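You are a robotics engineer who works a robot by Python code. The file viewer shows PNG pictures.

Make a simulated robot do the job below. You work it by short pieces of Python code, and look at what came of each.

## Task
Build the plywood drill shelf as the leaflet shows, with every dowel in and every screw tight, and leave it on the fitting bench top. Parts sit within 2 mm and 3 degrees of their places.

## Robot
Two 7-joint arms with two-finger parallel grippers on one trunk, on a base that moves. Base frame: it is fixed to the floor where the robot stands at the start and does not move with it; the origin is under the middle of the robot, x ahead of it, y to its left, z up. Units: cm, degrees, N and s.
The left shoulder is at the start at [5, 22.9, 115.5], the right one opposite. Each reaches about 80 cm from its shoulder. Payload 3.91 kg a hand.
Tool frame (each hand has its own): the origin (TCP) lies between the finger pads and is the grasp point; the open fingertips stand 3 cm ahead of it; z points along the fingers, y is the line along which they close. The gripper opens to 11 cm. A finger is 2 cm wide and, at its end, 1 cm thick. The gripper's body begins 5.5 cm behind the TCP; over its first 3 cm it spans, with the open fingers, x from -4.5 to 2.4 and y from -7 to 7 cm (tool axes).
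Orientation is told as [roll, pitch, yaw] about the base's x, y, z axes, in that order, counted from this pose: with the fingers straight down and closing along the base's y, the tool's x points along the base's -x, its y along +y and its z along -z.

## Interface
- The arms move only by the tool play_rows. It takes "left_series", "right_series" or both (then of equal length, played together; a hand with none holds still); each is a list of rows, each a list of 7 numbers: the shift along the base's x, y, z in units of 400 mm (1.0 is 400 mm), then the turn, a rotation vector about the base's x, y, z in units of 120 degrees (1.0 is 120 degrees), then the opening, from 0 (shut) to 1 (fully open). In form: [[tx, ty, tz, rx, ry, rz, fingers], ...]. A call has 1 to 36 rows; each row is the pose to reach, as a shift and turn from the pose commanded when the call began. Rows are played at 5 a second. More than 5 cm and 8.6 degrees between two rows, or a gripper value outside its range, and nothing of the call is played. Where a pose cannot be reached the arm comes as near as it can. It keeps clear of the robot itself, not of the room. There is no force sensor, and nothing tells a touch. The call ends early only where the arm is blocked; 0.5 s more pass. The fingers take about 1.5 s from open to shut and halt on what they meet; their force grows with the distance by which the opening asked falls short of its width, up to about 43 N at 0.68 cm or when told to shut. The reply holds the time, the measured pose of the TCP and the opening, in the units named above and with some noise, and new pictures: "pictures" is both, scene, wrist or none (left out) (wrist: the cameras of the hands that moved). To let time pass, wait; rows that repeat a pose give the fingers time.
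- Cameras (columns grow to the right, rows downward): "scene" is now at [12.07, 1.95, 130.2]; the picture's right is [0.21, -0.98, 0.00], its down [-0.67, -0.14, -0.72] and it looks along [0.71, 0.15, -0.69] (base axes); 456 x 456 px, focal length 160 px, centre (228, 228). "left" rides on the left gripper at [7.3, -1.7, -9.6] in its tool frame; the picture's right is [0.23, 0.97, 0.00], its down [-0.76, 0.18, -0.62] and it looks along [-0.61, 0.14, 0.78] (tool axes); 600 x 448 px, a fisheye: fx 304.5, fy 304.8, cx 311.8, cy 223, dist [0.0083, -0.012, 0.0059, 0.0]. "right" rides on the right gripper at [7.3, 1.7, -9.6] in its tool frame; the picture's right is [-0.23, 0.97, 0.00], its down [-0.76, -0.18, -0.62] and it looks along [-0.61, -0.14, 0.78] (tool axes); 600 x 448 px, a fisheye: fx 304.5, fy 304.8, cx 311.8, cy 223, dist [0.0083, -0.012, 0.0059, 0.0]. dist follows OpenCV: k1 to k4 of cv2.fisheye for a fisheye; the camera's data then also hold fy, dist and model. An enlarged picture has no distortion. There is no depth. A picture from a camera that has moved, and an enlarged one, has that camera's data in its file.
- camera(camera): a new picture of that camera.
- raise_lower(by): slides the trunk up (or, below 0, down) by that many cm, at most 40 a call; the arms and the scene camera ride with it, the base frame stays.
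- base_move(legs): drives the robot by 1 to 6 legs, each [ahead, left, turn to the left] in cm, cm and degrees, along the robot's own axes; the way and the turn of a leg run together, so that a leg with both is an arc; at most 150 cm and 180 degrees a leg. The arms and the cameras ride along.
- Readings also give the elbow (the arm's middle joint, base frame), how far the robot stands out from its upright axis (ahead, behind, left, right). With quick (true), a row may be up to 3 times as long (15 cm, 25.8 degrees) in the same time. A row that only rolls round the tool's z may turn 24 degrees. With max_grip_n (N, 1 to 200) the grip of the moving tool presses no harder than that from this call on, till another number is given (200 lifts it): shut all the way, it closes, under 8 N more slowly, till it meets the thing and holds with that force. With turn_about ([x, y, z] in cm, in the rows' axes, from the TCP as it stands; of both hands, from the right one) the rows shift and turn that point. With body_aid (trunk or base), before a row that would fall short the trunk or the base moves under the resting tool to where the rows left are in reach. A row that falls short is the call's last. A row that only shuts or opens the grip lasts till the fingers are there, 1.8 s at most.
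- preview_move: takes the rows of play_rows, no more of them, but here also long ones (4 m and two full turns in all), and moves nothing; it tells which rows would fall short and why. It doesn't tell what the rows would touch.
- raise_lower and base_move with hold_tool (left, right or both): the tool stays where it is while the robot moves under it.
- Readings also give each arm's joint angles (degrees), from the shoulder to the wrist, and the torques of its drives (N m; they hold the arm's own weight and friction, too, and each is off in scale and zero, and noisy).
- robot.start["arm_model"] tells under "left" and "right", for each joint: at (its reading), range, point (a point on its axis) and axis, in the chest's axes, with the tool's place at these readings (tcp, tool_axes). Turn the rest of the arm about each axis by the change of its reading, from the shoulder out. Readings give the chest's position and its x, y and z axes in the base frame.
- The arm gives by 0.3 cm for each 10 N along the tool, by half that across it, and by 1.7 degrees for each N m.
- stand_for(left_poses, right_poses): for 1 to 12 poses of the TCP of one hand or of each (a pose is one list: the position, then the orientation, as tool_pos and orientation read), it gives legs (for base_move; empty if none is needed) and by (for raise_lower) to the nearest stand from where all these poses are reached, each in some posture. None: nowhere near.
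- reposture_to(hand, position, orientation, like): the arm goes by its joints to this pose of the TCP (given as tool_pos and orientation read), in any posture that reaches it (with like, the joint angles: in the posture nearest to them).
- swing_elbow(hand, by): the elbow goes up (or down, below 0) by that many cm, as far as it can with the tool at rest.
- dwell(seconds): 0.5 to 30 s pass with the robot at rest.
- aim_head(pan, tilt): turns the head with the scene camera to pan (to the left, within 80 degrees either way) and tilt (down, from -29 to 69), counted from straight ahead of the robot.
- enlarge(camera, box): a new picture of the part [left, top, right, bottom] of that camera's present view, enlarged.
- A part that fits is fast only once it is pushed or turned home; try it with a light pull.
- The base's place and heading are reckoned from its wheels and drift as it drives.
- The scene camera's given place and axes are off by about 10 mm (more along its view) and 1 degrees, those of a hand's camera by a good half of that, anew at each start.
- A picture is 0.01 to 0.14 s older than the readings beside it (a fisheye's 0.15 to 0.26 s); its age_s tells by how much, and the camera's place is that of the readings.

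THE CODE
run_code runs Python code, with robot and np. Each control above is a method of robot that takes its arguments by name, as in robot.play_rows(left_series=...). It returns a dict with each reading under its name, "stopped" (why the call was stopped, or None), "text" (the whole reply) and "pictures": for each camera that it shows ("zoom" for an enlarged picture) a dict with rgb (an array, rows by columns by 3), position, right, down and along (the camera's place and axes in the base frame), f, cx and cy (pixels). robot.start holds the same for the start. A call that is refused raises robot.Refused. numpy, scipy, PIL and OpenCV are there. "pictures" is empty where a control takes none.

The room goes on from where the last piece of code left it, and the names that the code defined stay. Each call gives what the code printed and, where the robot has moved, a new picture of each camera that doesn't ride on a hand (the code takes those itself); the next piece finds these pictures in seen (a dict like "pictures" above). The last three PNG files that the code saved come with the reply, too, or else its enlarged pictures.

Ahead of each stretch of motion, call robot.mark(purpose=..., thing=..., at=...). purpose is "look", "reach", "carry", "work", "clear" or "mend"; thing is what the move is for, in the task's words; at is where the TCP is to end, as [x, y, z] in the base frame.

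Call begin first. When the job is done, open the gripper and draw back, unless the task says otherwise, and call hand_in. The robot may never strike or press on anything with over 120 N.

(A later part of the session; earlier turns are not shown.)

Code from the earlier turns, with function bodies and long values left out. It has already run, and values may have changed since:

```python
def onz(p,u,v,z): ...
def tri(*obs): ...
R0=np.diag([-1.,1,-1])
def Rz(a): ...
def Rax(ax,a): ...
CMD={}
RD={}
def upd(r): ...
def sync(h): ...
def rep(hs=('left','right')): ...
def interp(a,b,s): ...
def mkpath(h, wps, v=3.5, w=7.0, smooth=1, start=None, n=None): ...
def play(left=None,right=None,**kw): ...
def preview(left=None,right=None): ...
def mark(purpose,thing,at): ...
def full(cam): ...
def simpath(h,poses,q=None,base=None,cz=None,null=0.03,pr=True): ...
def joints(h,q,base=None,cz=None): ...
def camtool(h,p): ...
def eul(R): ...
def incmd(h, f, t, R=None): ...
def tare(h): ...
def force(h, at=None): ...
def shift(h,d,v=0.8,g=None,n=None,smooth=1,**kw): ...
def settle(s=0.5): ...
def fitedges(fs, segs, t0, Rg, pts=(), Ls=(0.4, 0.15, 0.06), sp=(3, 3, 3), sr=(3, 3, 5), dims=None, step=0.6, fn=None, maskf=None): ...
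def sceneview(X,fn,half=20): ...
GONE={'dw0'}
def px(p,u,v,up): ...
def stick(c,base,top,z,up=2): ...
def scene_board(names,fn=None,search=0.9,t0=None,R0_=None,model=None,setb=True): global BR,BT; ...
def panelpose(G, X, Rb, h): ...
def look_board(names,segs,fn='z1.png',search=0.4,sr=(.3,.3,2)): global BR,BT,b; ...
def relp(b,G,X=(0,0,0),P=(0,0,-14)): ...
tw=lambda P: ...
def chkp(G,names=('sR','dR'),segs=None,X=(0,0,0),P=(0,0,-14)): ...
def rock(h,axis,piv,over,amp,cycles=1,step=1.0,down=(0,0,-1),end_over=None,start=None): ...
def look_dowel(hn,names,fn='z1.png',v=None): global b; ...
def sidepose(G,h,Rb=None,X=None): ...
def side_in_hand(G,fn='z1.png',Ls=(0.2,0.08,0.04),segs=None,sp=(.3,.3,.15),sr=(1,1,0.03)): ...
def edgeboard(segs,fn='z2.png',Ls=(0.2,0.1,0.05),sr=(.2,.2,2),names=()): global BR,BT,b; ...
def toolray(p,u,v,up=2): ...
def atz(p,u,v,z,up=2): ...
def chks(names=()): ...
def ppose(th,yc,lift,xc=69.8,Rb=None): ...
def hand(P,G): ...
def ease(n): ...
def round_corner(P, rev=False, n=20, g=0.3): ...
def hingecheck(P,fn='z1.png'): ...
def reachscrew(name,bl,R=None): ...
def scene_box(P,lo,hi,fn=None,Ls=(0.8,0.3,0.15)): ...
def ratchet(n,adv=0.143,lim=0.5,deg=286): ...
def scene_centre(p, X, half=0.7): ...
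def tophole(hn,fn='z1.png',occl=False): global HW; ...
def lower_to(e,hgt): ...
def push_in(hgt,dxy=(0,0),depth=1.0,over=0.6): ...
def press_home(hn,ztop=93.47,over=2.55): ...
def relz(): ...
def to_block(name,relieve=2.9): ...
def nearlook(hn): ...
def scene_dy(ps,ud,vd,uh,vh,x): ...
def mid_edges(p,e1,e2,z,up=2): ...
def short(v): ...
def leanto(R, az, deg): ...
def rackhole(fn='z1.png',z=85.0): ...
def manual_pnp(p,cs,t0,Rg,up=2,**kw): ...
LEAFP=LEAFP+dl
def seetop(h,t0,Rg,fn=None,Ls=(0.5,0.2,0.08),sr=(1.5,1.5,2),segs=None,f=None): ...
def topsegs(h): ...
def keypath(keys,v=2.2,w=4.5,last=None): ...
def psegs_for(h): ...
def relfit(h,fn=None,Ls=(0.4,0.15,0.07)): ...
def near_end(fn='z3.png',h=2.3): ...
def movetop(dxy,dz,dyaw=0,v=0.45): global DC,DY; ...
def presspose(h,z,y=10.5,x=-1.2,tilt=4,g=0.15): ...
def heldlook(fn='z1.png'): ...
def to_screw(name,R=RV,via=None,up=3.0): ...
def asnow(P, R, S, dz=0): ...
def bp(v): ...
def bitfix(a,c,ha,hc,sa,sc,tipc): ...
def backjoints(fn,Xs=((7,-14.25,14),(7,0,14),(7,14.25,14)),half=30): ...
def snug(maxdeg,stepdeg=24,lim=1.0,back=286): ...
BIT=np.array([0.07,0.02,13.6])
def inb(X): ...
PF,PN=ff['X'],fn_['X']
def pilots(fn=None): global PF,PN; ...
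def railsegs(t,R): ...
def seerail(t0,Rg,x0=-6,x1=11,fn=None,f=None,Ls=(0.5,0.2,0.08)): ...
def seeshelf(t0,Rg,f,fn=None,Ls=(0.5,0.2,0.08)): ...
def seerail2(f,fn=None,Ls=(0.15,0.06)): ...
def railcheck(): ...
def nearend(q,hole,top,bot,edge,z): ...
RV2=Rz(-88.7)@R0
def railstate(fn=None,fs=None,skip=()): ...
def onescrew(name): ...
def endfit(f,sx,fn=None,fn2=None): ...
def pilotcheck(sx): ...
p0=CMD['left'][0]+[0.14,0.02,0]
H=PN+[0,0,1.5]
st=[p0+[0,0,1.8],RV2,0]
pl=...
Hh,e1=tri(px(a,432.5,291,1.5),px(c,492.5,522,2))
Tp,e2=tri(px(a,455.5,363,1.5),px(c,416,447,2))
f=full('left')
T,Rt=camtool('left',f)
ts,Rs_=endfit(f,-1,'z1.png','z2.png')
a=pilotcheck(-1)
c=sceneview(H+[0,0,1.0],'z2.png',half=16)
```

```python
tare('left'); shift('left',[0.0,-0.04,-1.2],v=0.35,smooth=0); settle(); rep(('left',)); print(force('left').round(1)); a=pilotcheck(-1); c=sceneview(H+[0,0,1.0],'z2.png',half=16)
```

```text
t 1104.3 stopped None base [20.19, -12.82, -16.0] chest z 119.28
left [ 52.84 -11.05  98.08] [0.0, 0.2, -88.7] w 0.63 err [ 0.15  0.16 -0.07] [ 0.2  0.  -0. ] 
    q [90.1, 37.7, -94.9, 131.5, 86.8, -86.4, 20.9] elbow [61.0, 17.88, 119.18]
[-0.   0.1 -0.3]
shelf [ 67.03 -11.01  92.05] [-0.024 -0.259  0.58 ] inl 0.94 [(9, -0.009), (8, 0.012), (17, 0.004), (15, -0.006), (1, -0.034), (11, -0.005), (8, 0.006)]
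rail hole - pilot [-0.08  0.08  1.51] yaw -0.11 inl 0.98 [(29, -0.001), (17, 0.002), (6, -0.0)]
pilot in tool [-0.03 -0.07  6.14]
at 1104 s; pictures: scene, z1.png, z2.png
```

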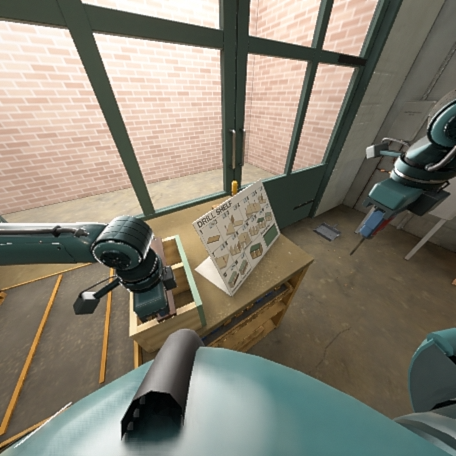

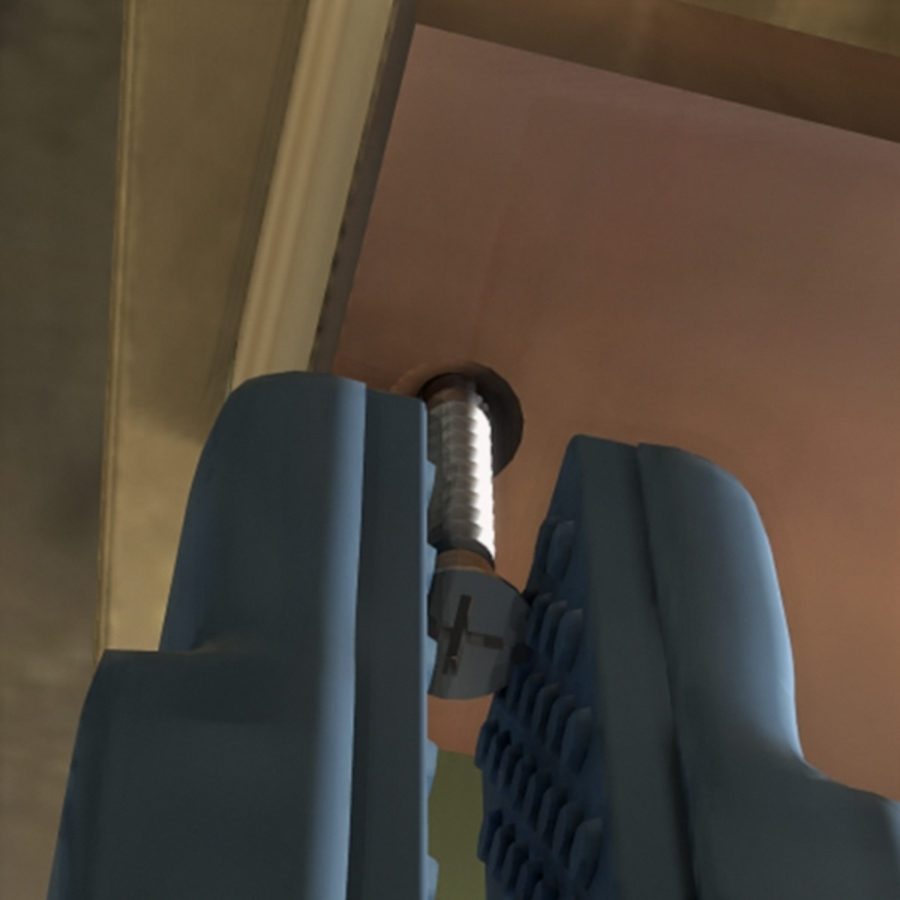

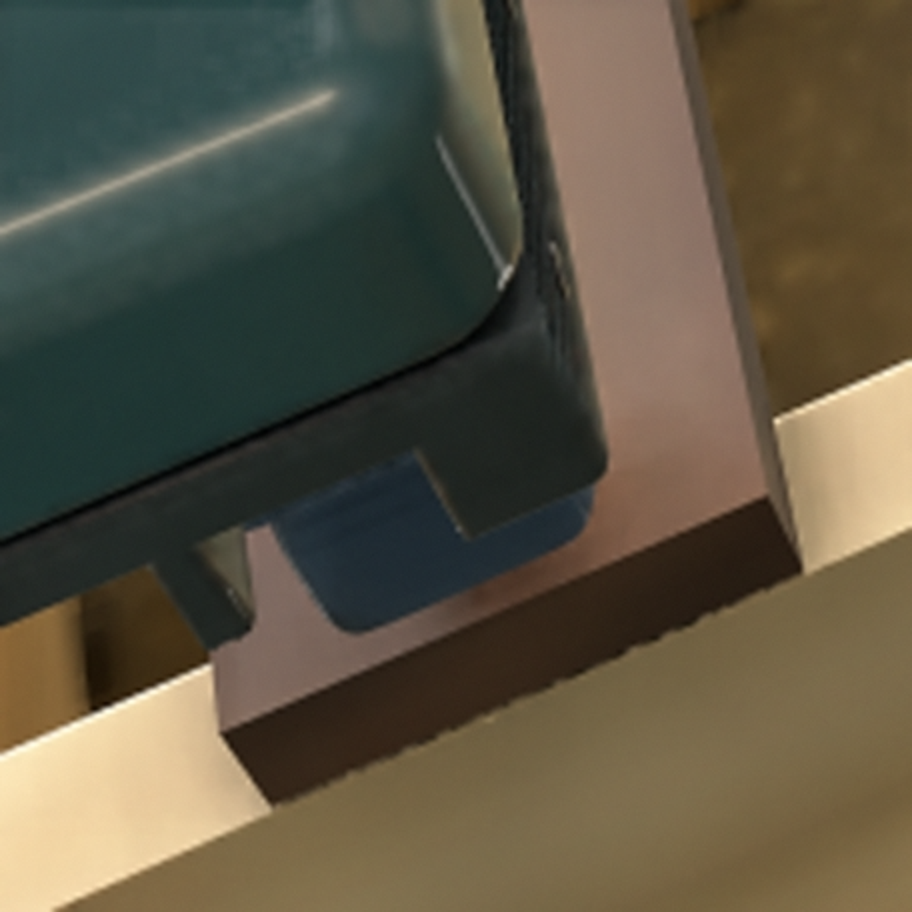

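```python
p1=CMD['left'][0]; play(left=[[p1+[-0.05,-0.1,0],RV2,0],[p1+[-0.06,-0.11,-0.08],RV2,0],[p1+[-0.06,-0.1,-0.35],RV2,0],[p1+[-0.06,-0.1,-0.65],RV2,0]]); settle(); rep(('left',)); print(force('left').round(1)); a=pilotcheck(-1); c=sceneview(H+[0,0,1.0],'z2.png',half=16)
```

```text
t 1105.8 stopped None base [20.19, -12.82, -16.0] chest z 119.32
left [ 52.71 -11.42  97.83] [0.2, 0.2, -88.8] w 0.63 err [ 0.08 -0.11  0.33] [ 0.2 -0.2 -0.1] 
    q [89.6, 37.1, -95.2, 131.3, 86.1, -86.3, 21.3] elbow [61.21, 17.37, 118.77]
[-0.9 -1.7 -9.9]
shelf [ 66.93 -11.07  91.96] [ 0.019 -0.227  0.591] inl 0.97 [(9, -0.01), (9, 0.012), (17, 0.005), (15, -0.006), (1, -0.034), (10, -0.004), (8, 0.005)]
rail hole - pilot [-0.09 -0.09  1.51] yaw 0.29 inl 0.98 [(29, -0.001), (17, 0.002), (5, -0.0)]
pilot in tool [0.16 0.04 5.85]
at 1106 s; pictures: scene, z1.png, z2.png
```

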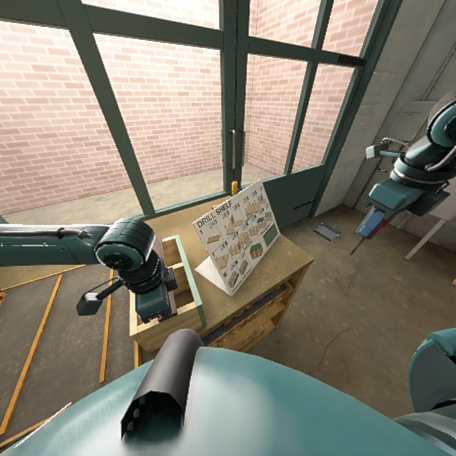

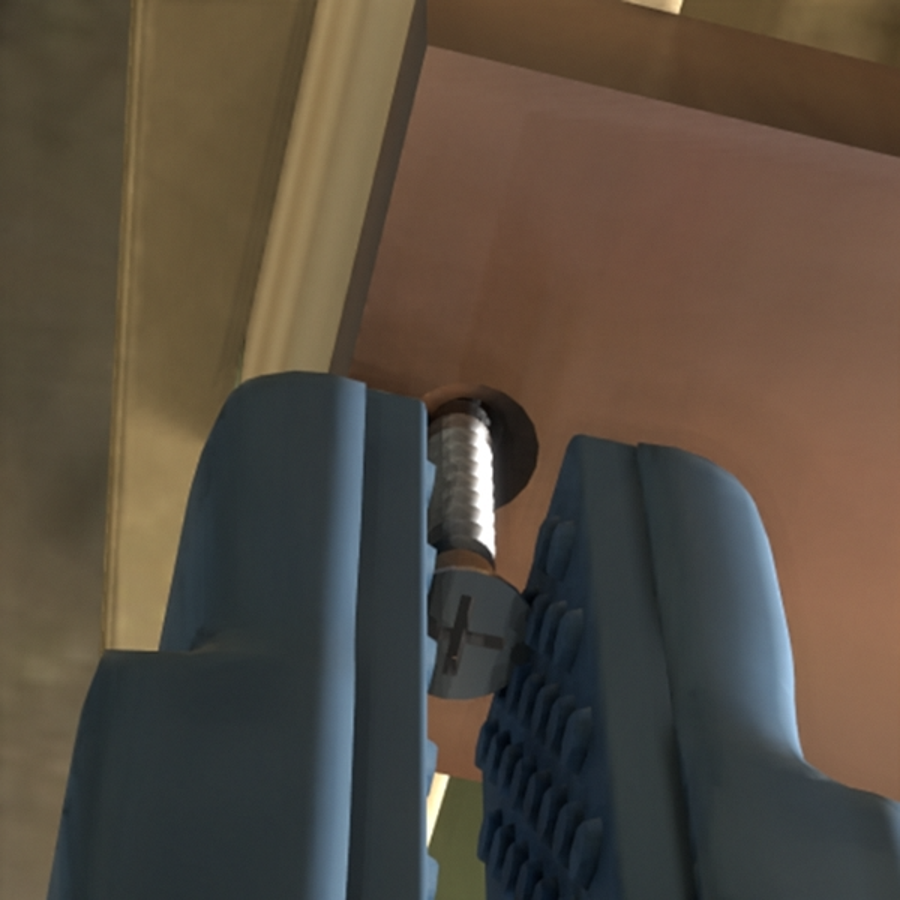

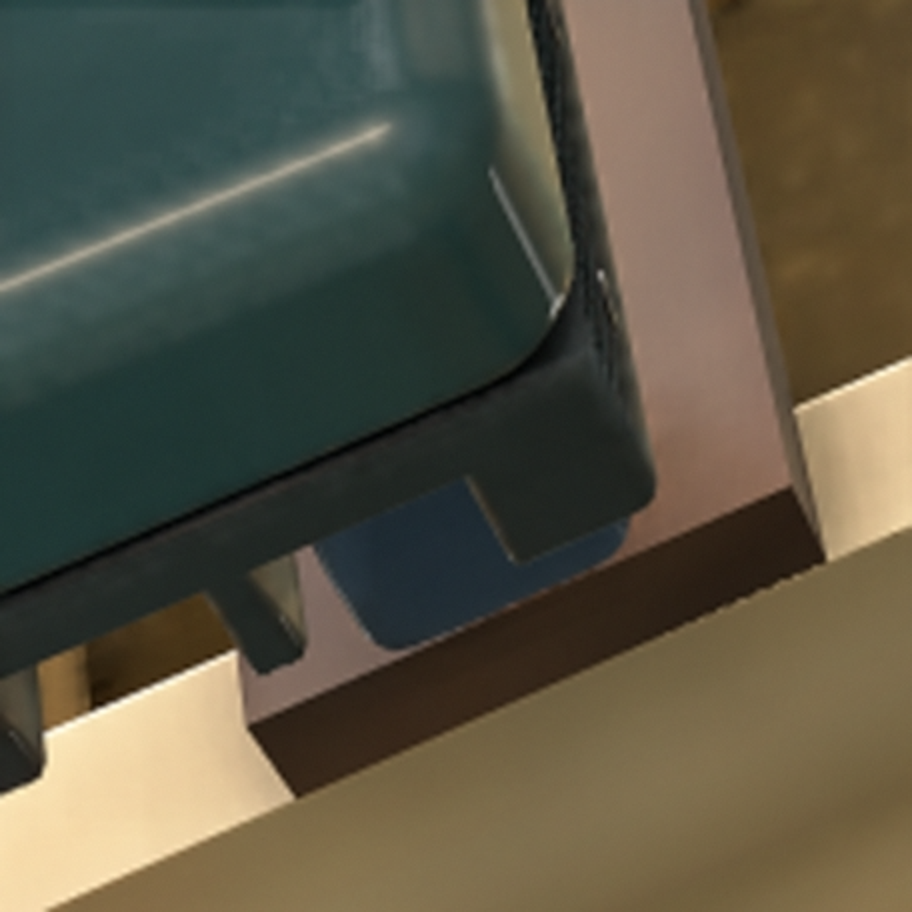

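```python
p1=CMD['left'][0]; play(left=[[p1+[0.02,0.0,0.25],RV2,0],[p1+[0.04,0.01,0.42],RV2,0]]); settle(); rep(('left',)); print(force('left').round(1)); a=pilotcheck(-1); c=sceneview(H+[0,0,1.0],'z2.png',half=16)
```

```text
t 1107.0 stopped None base [20.18, -12.82, -16.0] chest z 119.27
left [ 52.74 -11.33  97.74] [0.0, 0.2, -88.7] w 0.63 err [ 0.07 -0.03 -0.18] [ 0.2  0.  -0. ] 
    q [89.6, 37.4, -95.1, 131.4, 86.2, -86.2, 21.1] elbow [61.1, 17.46, 118.74]
[-0.6  0.6  1.4]
shelf [ 67.02 -10.99  92.05] [-0.004 -0.239  0.648] inl 0.99 [(9, -0.01), (9, 0.012), (17, 0.004), (15, -0.006), (1, -0.034), (9, -0.003), (8, 0.005)]
rail hole - pilot [-0.09 -0.08  1.51] yaw 0.26 inl 0.98 [(29, -0.001), (17, 0.002), (6, 0.0)]
pilot in tool [0.1  0.02 5.84]
at 1107 s; pictures: scene, z1.png, z2.png
```

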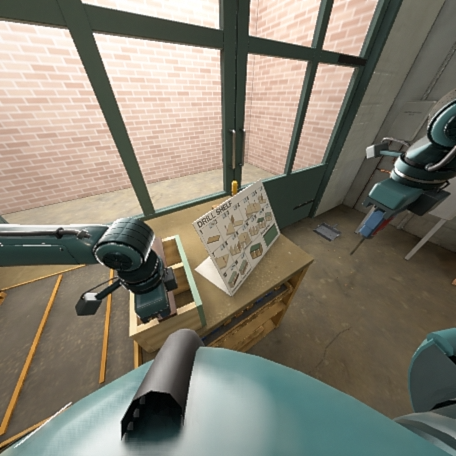

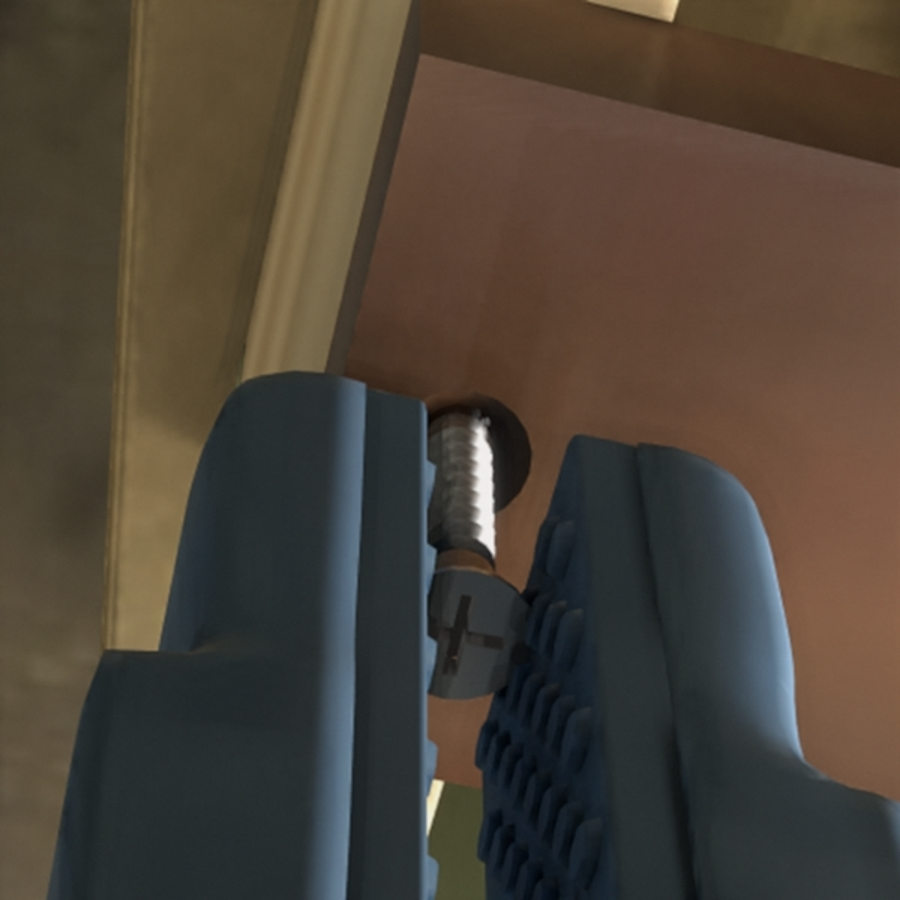

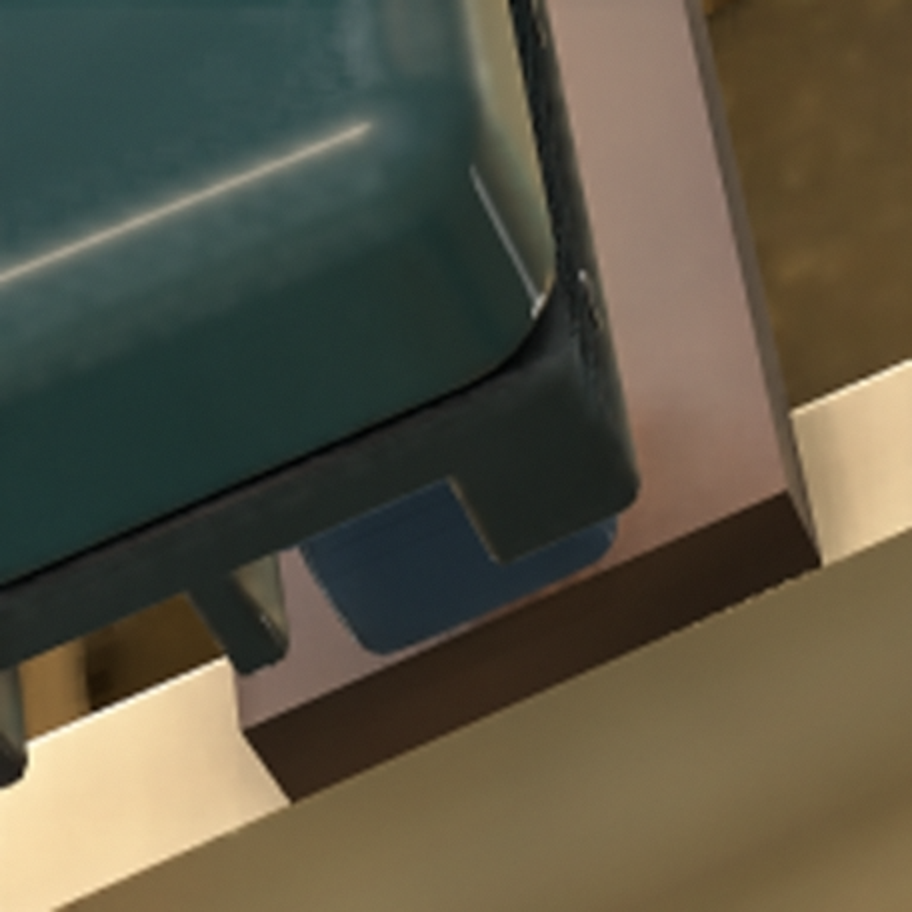

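```python
tare('left'); p1=CMD['left'][0]; play(left=[[p1+[0,0.02,-0.12],RV2,0],[p1+[0,0.02,-0.28],RV2,0],[p1+[0,0.02,-0.42],RV2,0]]); settle(); rep(('left',)); print(force('left').round(1)); a=pilotcheck(-1); c=sceneview(H+[0,0,1.0],'z2.png',half=16)
```

```text
t 1108.3 stopped None base [20.19, -12.82, -16.0] chest z 119.27
left [ 52.72 -11.29  97.61] [0.1, 0.3, -88.7] w 0.63 err [ 0.05 -0.01  0.11] [ 0.3  -0.09 -0.  ] 
    q [89.3, 37.3, -95.4, 131.3, 85.7, -86.2, 21.2] elbow [60.94, 17.73, 118.84]
[ 0.3 -1.5 -3.3]
shelf [ 67.03 -11.04  91.9 ] [ 0.051 -0.212  0.5  ] inl 0.96 [(9, -0.01), (9, 0.012), (17, 0.004), (15, -0.006), (1, -0.036), (10, -0.003), (9, 0.005)]
rail hole - pilot [-0.09 -0.03  1.51] yaw 0.16 inl 1.00 [(29, -0.001), (15, 0.001), (6, -0.0)]
pilot in tool [0.06 0.02 5.59]
at 1108 s; pictures: scene, z1.png, z2.png
```

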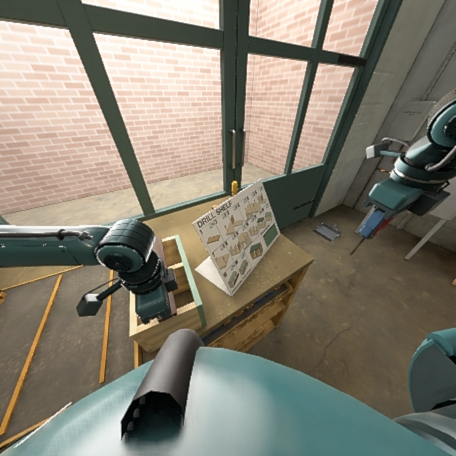

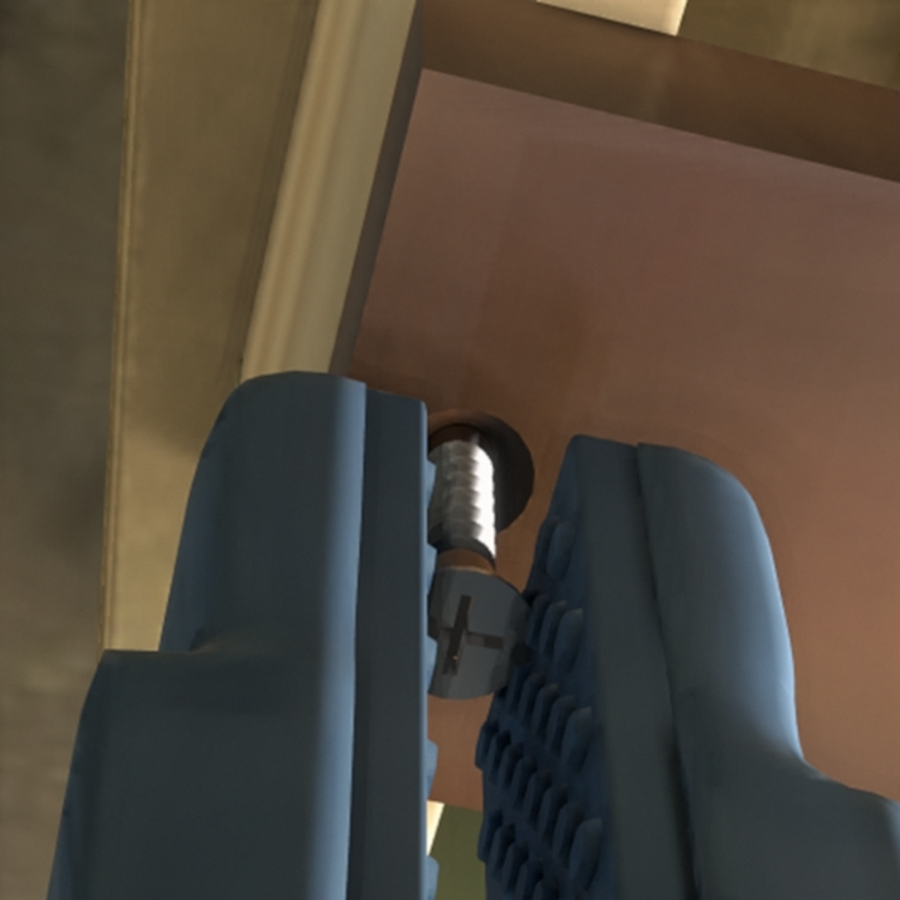

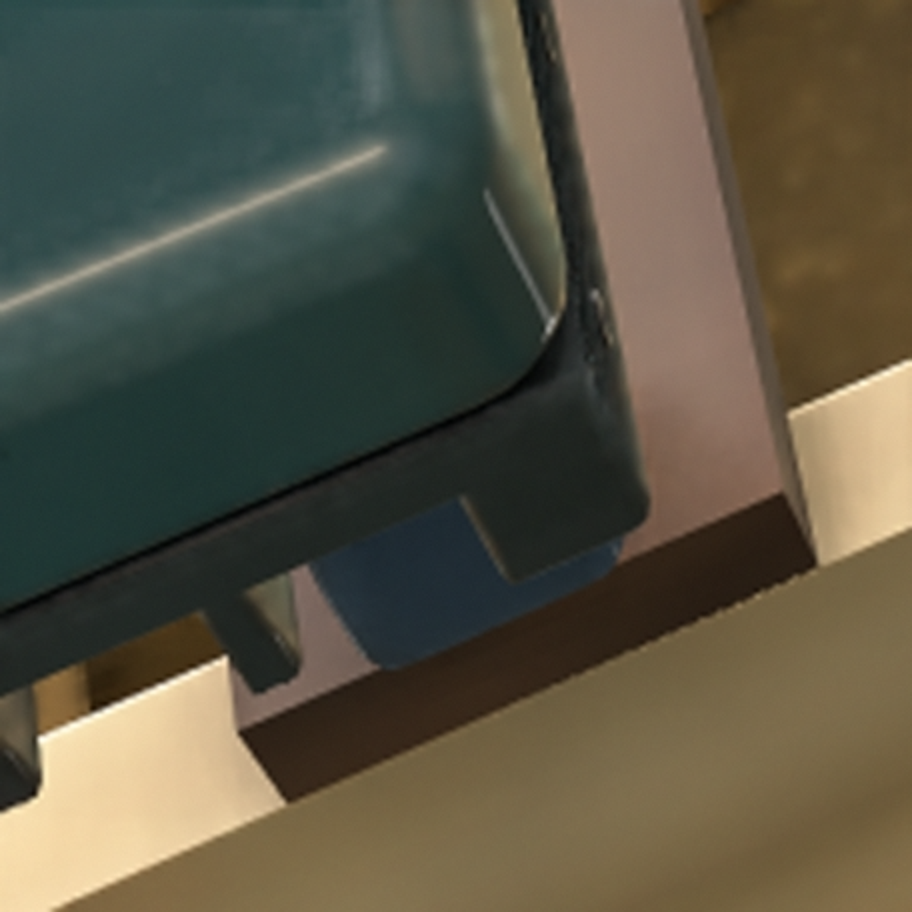

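```python
p0=CMD['left'][0]+[0,0,0.05]; st=[p0,RV2,0.17]
pl0=[[p0,RV2,0.1],st]
pl=mkpath('left',[(p0+[0,0,3],None,0.18,1.5),(np.array([55,-9,102.5]),Rz(12)@RV2,0.22),(np.array([62,-6,103.]),Rz(60)@RV2,0.3)],v=4,w=8,smooth=1,start=st)
print(len(pl),preview(left=pl0+pl)); mark('clear','screw',[62,-6,103]); play(left=pl0+pl); settle(); rep(('left',))
c=sceneview(PN+[0,0,2.3],'z2.png',half=16); c2=sceneview(PF+[0,0,2.3],'z3.png',half=12)
```

```text
11 every row is in reach
t 1112.2 stopped None base [20.19, -12.82, -16.0] chest z 119.13
left [ 61.94  -5.87 103.06] [-0.1, 0.1, -28.8] w 3.2 err [-0.06  0.13  0.06] [-0.04  0.14 -0.1 ] 
    q [96.6, 50.1, -92.1, 120.5, 95.4, -90.4, 57.3] elbow [57.98, 23.91, 121.49]
at 1112 s; pictures: scene, z2.png, z3.png
```

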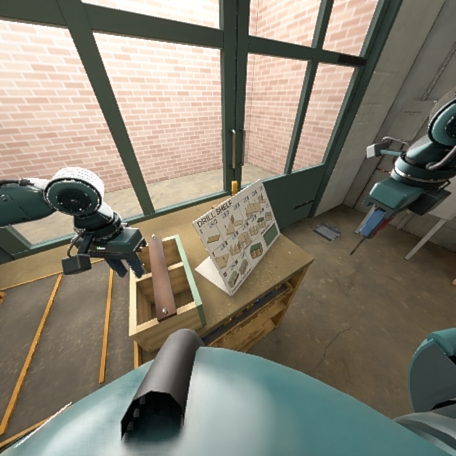

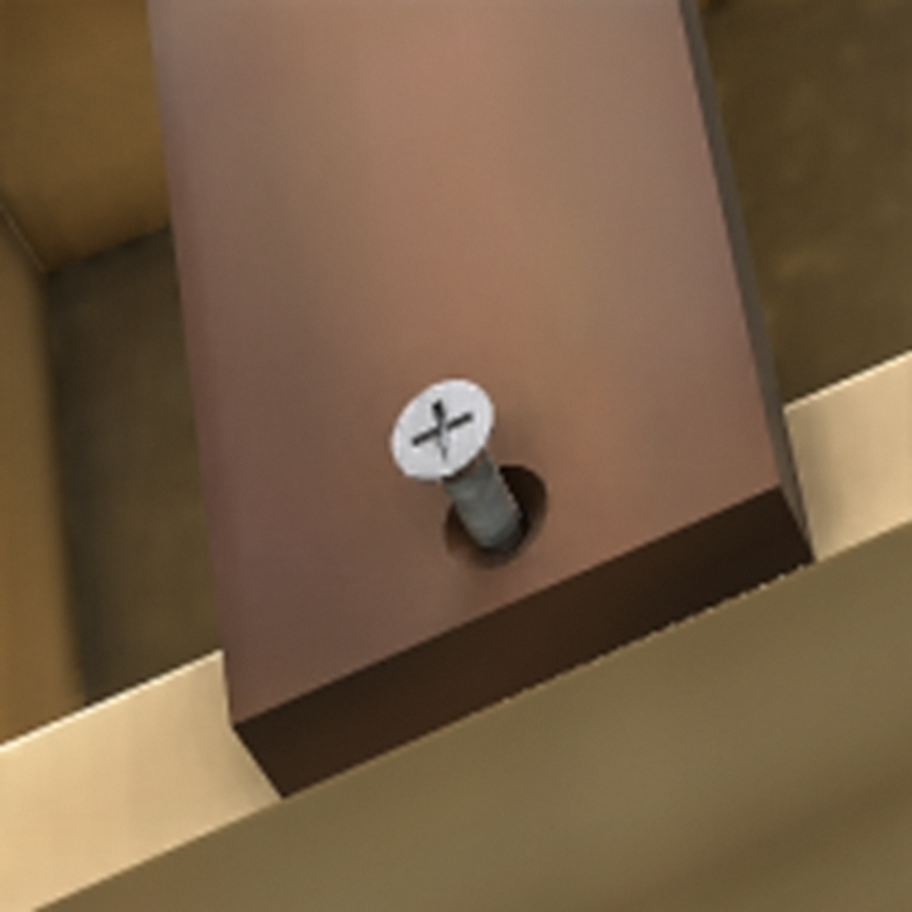

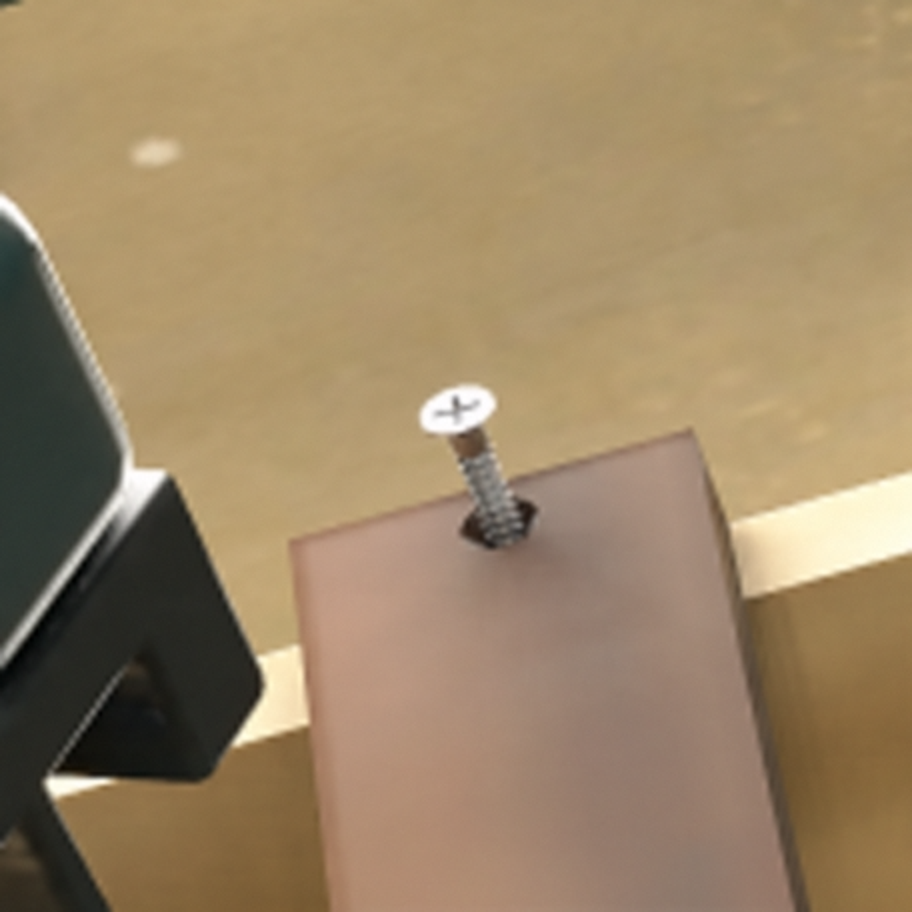

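```python
print(stick(c,(496,515),(442,429),93.5),stick(c2,(498,522),(457,409),93.5))
mark('reach','rail screw',PF+[0,0,16.5]); r=upd(robot.base_move(legs=[[0,0,25.0]])); print(r['stopped']); settle(); sync('left'); sync('right'); rep()
c=sceneview(PN+[0,0.3,2.3],'z2.png',half=16); c2=sceneview(PF+[0,0.6,2.3],'z3.png',half=12)
```

```text
[-0.01  0.03  1.66] [ 0.01 -0.05  1.7 ]
None
t 1114.5 stopped None base [20.24, -13.09, 10.1] chest z 119.13
left [ 55.07  11.51 102.92] [-0.2, 0.0, -3.1] w 3.2 err [0. 0. 0.] [0. 0. 0.] 
    q [96.6, 50.1, -92.1, 120.5, 95.4, -90.4, 57.3] elbow [38.41, 36.17, 121.42]
right [ 60.14 -43.55 113.  ] [10.4, 5.8, -154.5] w 2.66 err [0. 0. 0.] [0. 0. 0.] 
    q [125.2, 83.1, -100.1, 126.5, -83.9, 107.2, 27.1] elbow [39.54, -63.91, 122.19]
at 1115 s; pictures: scene, z2.png, z3.png
```

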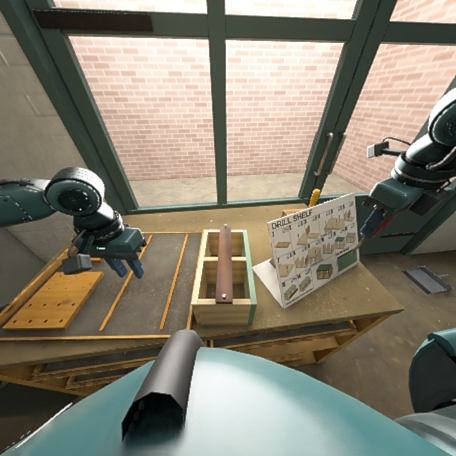

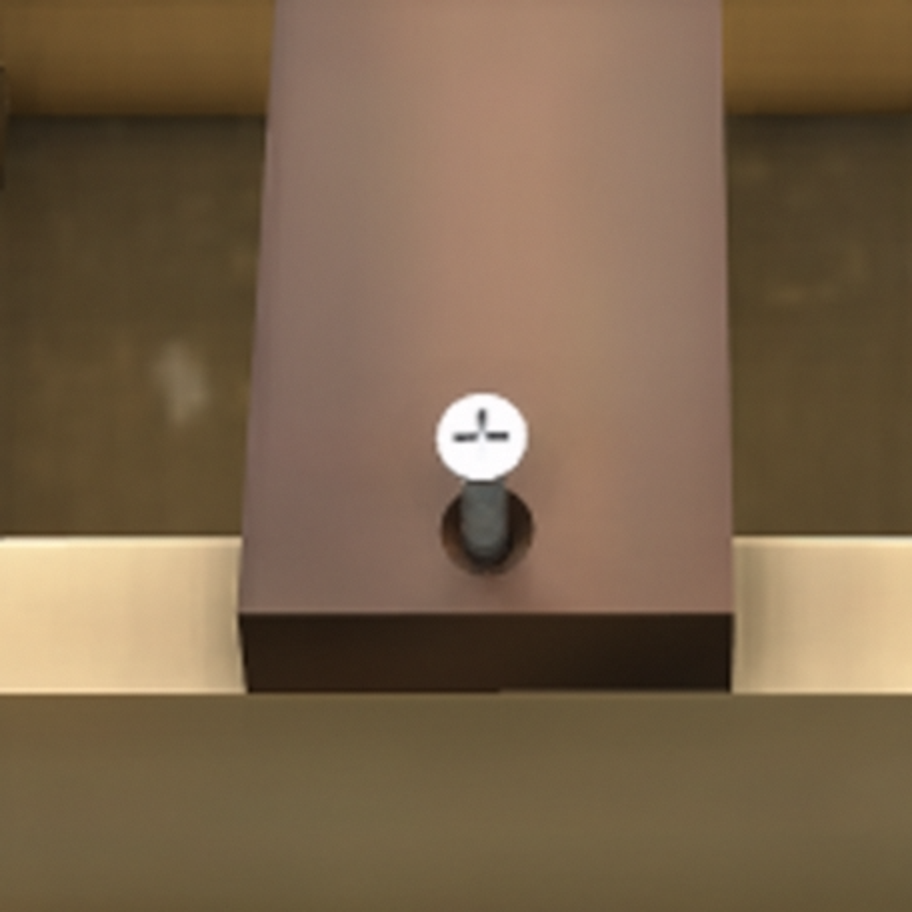

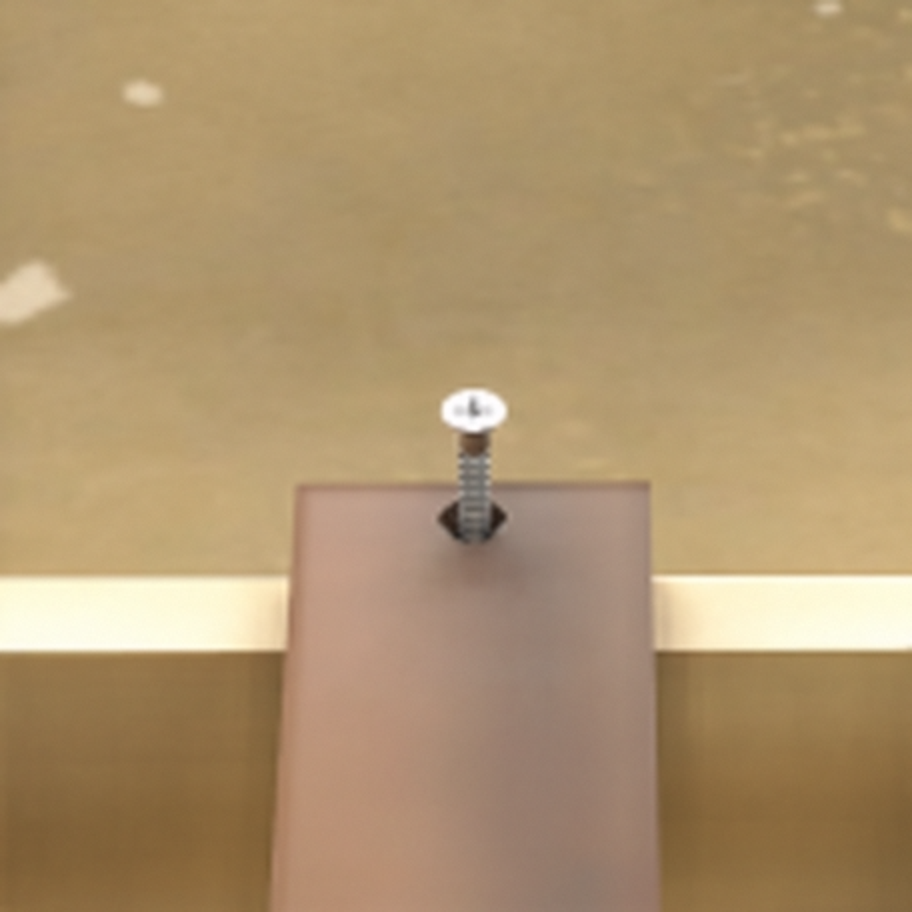

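```python
SN=onz(*px(c,487,529,2),93.5); SF=onz(*px(c2,472,519,2),93.5); d=SF-SN; syaw=np.degrees(np.arctan2(d[1],d[0])); print(SN.round(2),SF.round(2),np.linalg.norm(d).round(2),syaw.round(2))
PN=SN-[0,0,1.53]; PF=SF-[0,0,1.53]; SC=(PN+PF)/2; RL=Rz(syaw)
def lp(v): return SC+RL@np.array(v,float)
RYL=Rz(syaw+90)@R0; R45=Rax(RL[:,0],-45)@RYL; print(R45[:,2].round(2),R45[:,0].round(2))
ph=lp([0,4.35,-0.4]); pre=ph-R45[:,2]*7
plL=mkpath('left',[(pre+[-2,2.5,2.5],interp([pre,CMD['left'][1],0],[pre,R45,0],0.75)[1],0.32),(pre,R45,0.33)],v=4,w=7.6,smooth=1)
Re=Rz(syaw-91.3)@R0; hv=SF+[0,0,1.68+1.1]-Re@BIT
plR=mkpath('right',[(np.array([62.5,-20,113.5]),Rz(-25)@Re,0),(np.array([69,-13,113.]),Rz(-12)@Re,0),(hv+[-2.5,0,1.5],Re,0),(hv,Re,0,1.5)],v=3.8,smooth=1)
print(len(plL),len(plR),preview(left=plL,right=plR))
o=simpath('left',plL,pr=False)
for P,x in list(zip(plL,o))[1::3]:
    J=joints('left',x[0]); print('L',P[0].round(1),x[0].round(0),'tip',(P[0]+P[1]@[0,0,3]).round(0),'cam',(P[0]+P[1]@[9,-1.7,-10]).round(0),'wrist',J[2].round(0),'el',J[1].round(0))
o=simpath('right',plR,pr=False); LP=LEAFP+[-0.75,0.6,0]
for P,x in list(zip(plR,o))[1::2]: print('R',(P[0]+P[1]@BIT).round(1),'leaf %.1f'%min(np.linalg.norm(LP-(P[0]+P[1]@BIT*s),axis=1).min() for s in(1,0.8,0.6,0.4,0.2)),x[0].round(0),'e %.2f'%x[1])
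```

```text
[ 52.78 -10.82  93.5 ] [ 81.2  -10.19  93.5 ] 28.42 1.26
[ 0.02 -0.71 -0.71] [ 0.02 -0.71  0.71]
15 15 every row is in reach
L [ 56.5  10.1 102.4] [ 91.  47. -88. 114.  98. -91.  63.] tip [56. 10. 99.] cam [ 48.   8. 113.] wrist [ 58.  11. 121.] el [ 39.  35. 120.]
L [ 59.2   7.1 101.2] [ 85.  42. -83. 104. 102. -89.  77.] tip [59.  6. 98.] cam [ 53.   4. 113.] wrist [ 62.  12. 120.] el [ 42.  34. 117.]
L [ 62.    4.2 100.1] [ 78.  38. -77.  95. 105. -85.  91.] tip [62.  3. 97.] cam [ 59.   2. 113.] wrist [ 65.  12. 117.] el [ 43.  32. 114.]
L [64.7  1.3 99. ] [ 71.  34. -71.  90. 105. -80. 107.] tip [64. -0. 97.] cam [ 64.  -0. 112.] wrist [ 67.  12. 114.] el [ 43.  30. 111.]
L [66.5 -0.8 96.9] [ 62.  33. -65.  89. 101. -71. 123.] tip [66. -3. 95.] cam [ 68.  -0. 110.] wrist [ 67.  12. 111.] el [ 42.  30. 107.]
R [ 62.6 -39.2  99.7] leaf 10.4 [109.  73. -84. 125. -81. 107.  28.] e 0.00
R [ 62.7 -31.4  99.7] leaf 7.2 [109.  60. -86. 121. -76. 103.  26.] e 0.00
R [ 62.6 -23.8  99.8] leaf 5.2 [112.  47. -90. 114. -72.  98.  19.] e 0.00
R [ 65.  -17.3  99.7] leaf 7.6 [112.  34. -94. 101. -71.  95.   7.] e 0.00
R [ 70.2 -12.6  99.2] leaf 10.3 [110.  23. -97.  83. -72.  94. -10.] e 0.00
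R [ 77.1 -10.7  98. ] leaf 13.9 [107.  13. -98.  60. -74.  95. -31.] e 0.00
R [ 80.6 -10.2  96.6] leaf 16.2 [103.   7. -97.  45. -77.  95. -42.] e 0.00
at 1115 s; pictures: scene
```

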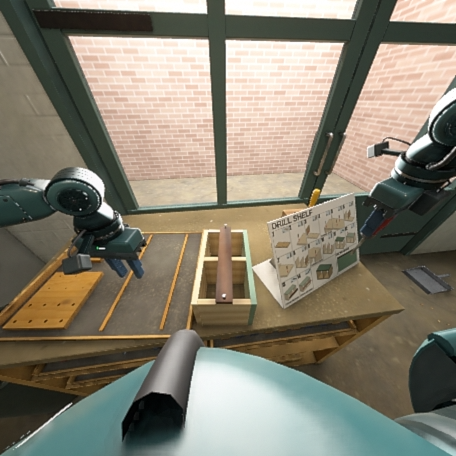

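```python
plR=mkpath('right',[(np.array([61.5,-20,113.5]),Rz(-25)@Re,0),(np.array([69,-13,113.]),Rz(-12)@Re,0),(hv+[-2.5,0,1.5],Re,0),(hv,Re,0,1.5)],v=3.8,smooth=1)
mark('reach','shelf divider and rail screw',ph); play(left=plL,right=plR); settle(); rep()
f=full('left')
segs={'left':[((x,2.6,0),(x,6.7,0)) for x in(-0.75,0.75)]+[((s*3,2.2,1.5),(s*12,2.2,1.5)) for s in(-1,1)]+[((s*5,y,0),(s*12,y,0)) for s in(-1,1) for y in(7,8.5)]+[((s*13.5,2.8,0),(s*13.5,6.6,0)) for s in(-1,1)]}
ts,Rs_,i=fitedges([f],segs,SC,RL,Ls=(0.5,0.2,0.08),sr=(0.4,0.4,1),sp=(1,1,0.4),step=0.4,fn='z1.png'); print('shelf',ts.round(2),eul(Rs_),'inl %.2f'%i['inl'],list(i['per'].values()))
T,Rt=camtool('left',f); print('tcp in shelf',(Rs_.T@(T-ts)).round(2),'hold in cmd',incmd('left',f,ts+Rs_@[0,4.35,-0.4]).round(2),ph.round(2))
```

```text
t 1118.6 stopped None base [20.24, -13.09, 10.1] chest z 119.02
left [66.63 -1.09 96.46] [0.0, 44.9, 91.4] w 3.62 err [-0.16  0.12 -0.06] [0.1  0.   0.14] 
    q [77.8, 36.3, -89.0, 90.1, 117.4, -54.7, 121.6] elbow [43.95, 31.68, 113.42]
right [ 80.94 -10.12 109.84] [0.1, 0.0, -90.0] w 2.66 err [-0.24  0.14 -0.04] [-0.   -0.1   0.04] 
    q [102.7, 6.8, -96.4, 44.6, -77.8, 95.5, -42.4] elbow [59.38, -30.86, 125.62]
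shelf [ 66.99 -10.58  91.82] [1.444 0.441 1.038] inl 0.90 [(10, 0.002), (10, -0.065), (22, -0.009), (22, -0.002), (17, 0.003), (14, 0.006), (17, -0.003), (17, 0.005), (9, 0.016), (9, 0.0)]
tcp in shelf [-0.14  9.51  4.37] hold in cmd [66.98 -6.25 91.63] [66.9  -6.16 91.57]
at 1119 s; pictures: scene, z1.png
```

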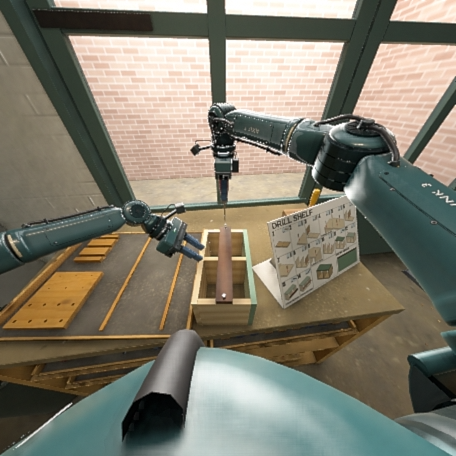

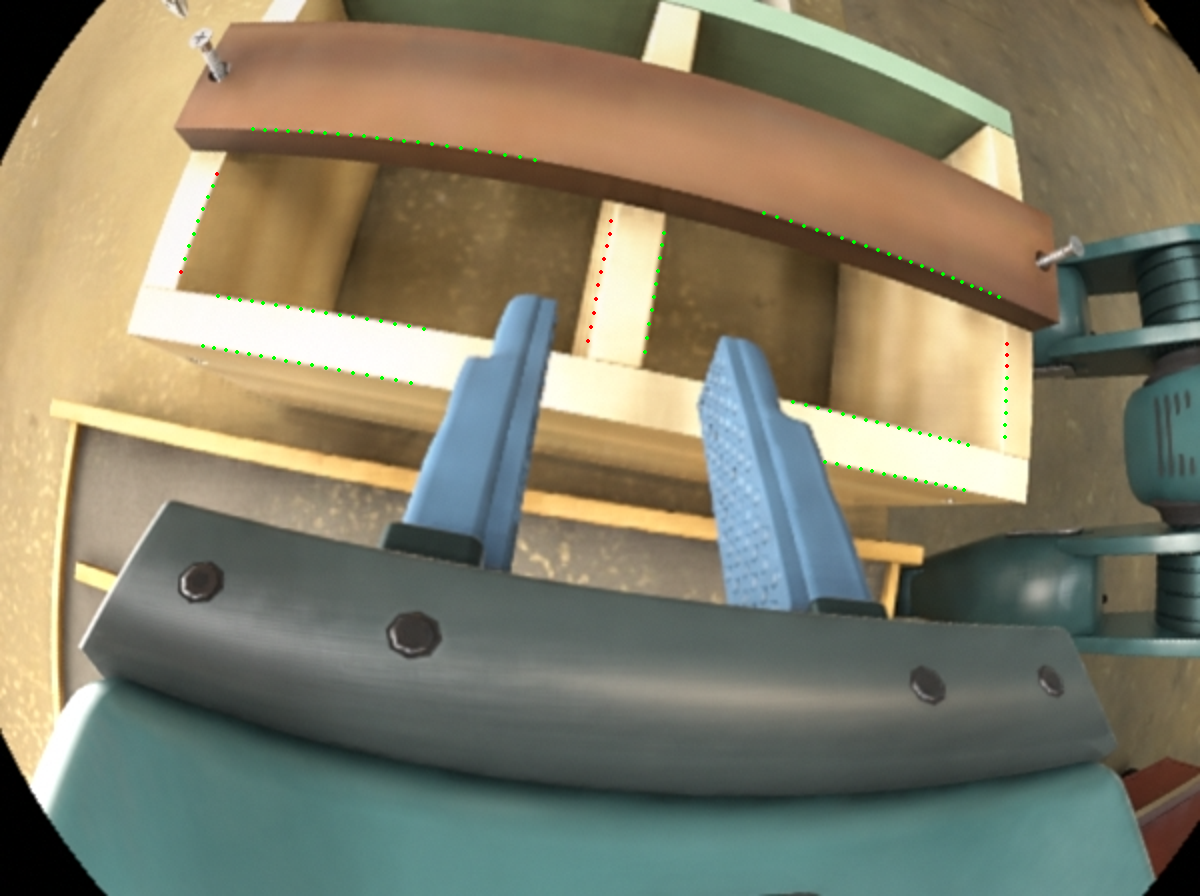

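```python
ph=np.array([66.92,-6.2,91.6]); tare('left')
play(left=mkpath('left',[(ph-R45[:,2]*2,R45,0.27,1.6),(ph,R45,0.24,0.9)])); settle(); rep(('left',)); print(force('left').round(1))
f=full('left'); T,Rt=camtool('left',f)
segs={'left':[((x,-6.7,0),(x,-3.6,0)) for x in(-0.75,0.75)]+[((-0.75,2.6,0),(-0.75,5.5,0))]+[((s*3,2.2,1.5),(s*10,2.2,1.5)) for s in(-1,1)]+[((s*5,7,0),(s*10,7,0)) for s in(-1,1)]}
t2,R2,i=fitedges([f],segs,ts,RL,Ls=(0.4,0.2,0.08),sr=(0.3,0.3,0.5),sp=(0.5,0.5,0.3),step=0.3,fn='z1.png'); print('tcp in shelf',(R2.T@(T-t2)).round(2),i['inl'],list(i['per'].values()))
c3=sceneview(lp([0,3,0]),'z2.png',half=25)
```

```text
t 1120.9 stopped None base [20.24, -13.09, 10.1] chest z 119.02
left [66.83 -6.24 91.47] [0.1, 45.4, 91.4] w 2.69 err [-0.09 -0.04 -0.13] [-0.4   0.06  0.07] 
    q [72.9, 28.3, -91.1, 85.6, 113.0, -48.6, 122.7] elbow [45.7, 27.83, 110.46]
[-0.9 -0.2  0.1]
tcp in shelf [-0.15  4.15 -0.79] 0.9285714285714286 [(9, 0.001), (7, -0.009), (9, 0.001), (23, -0.0), (23, -0.0), (16, -0.0), (11, -0.001)]
at 1121 s; pictures: scene, z1.png, z2.png
```

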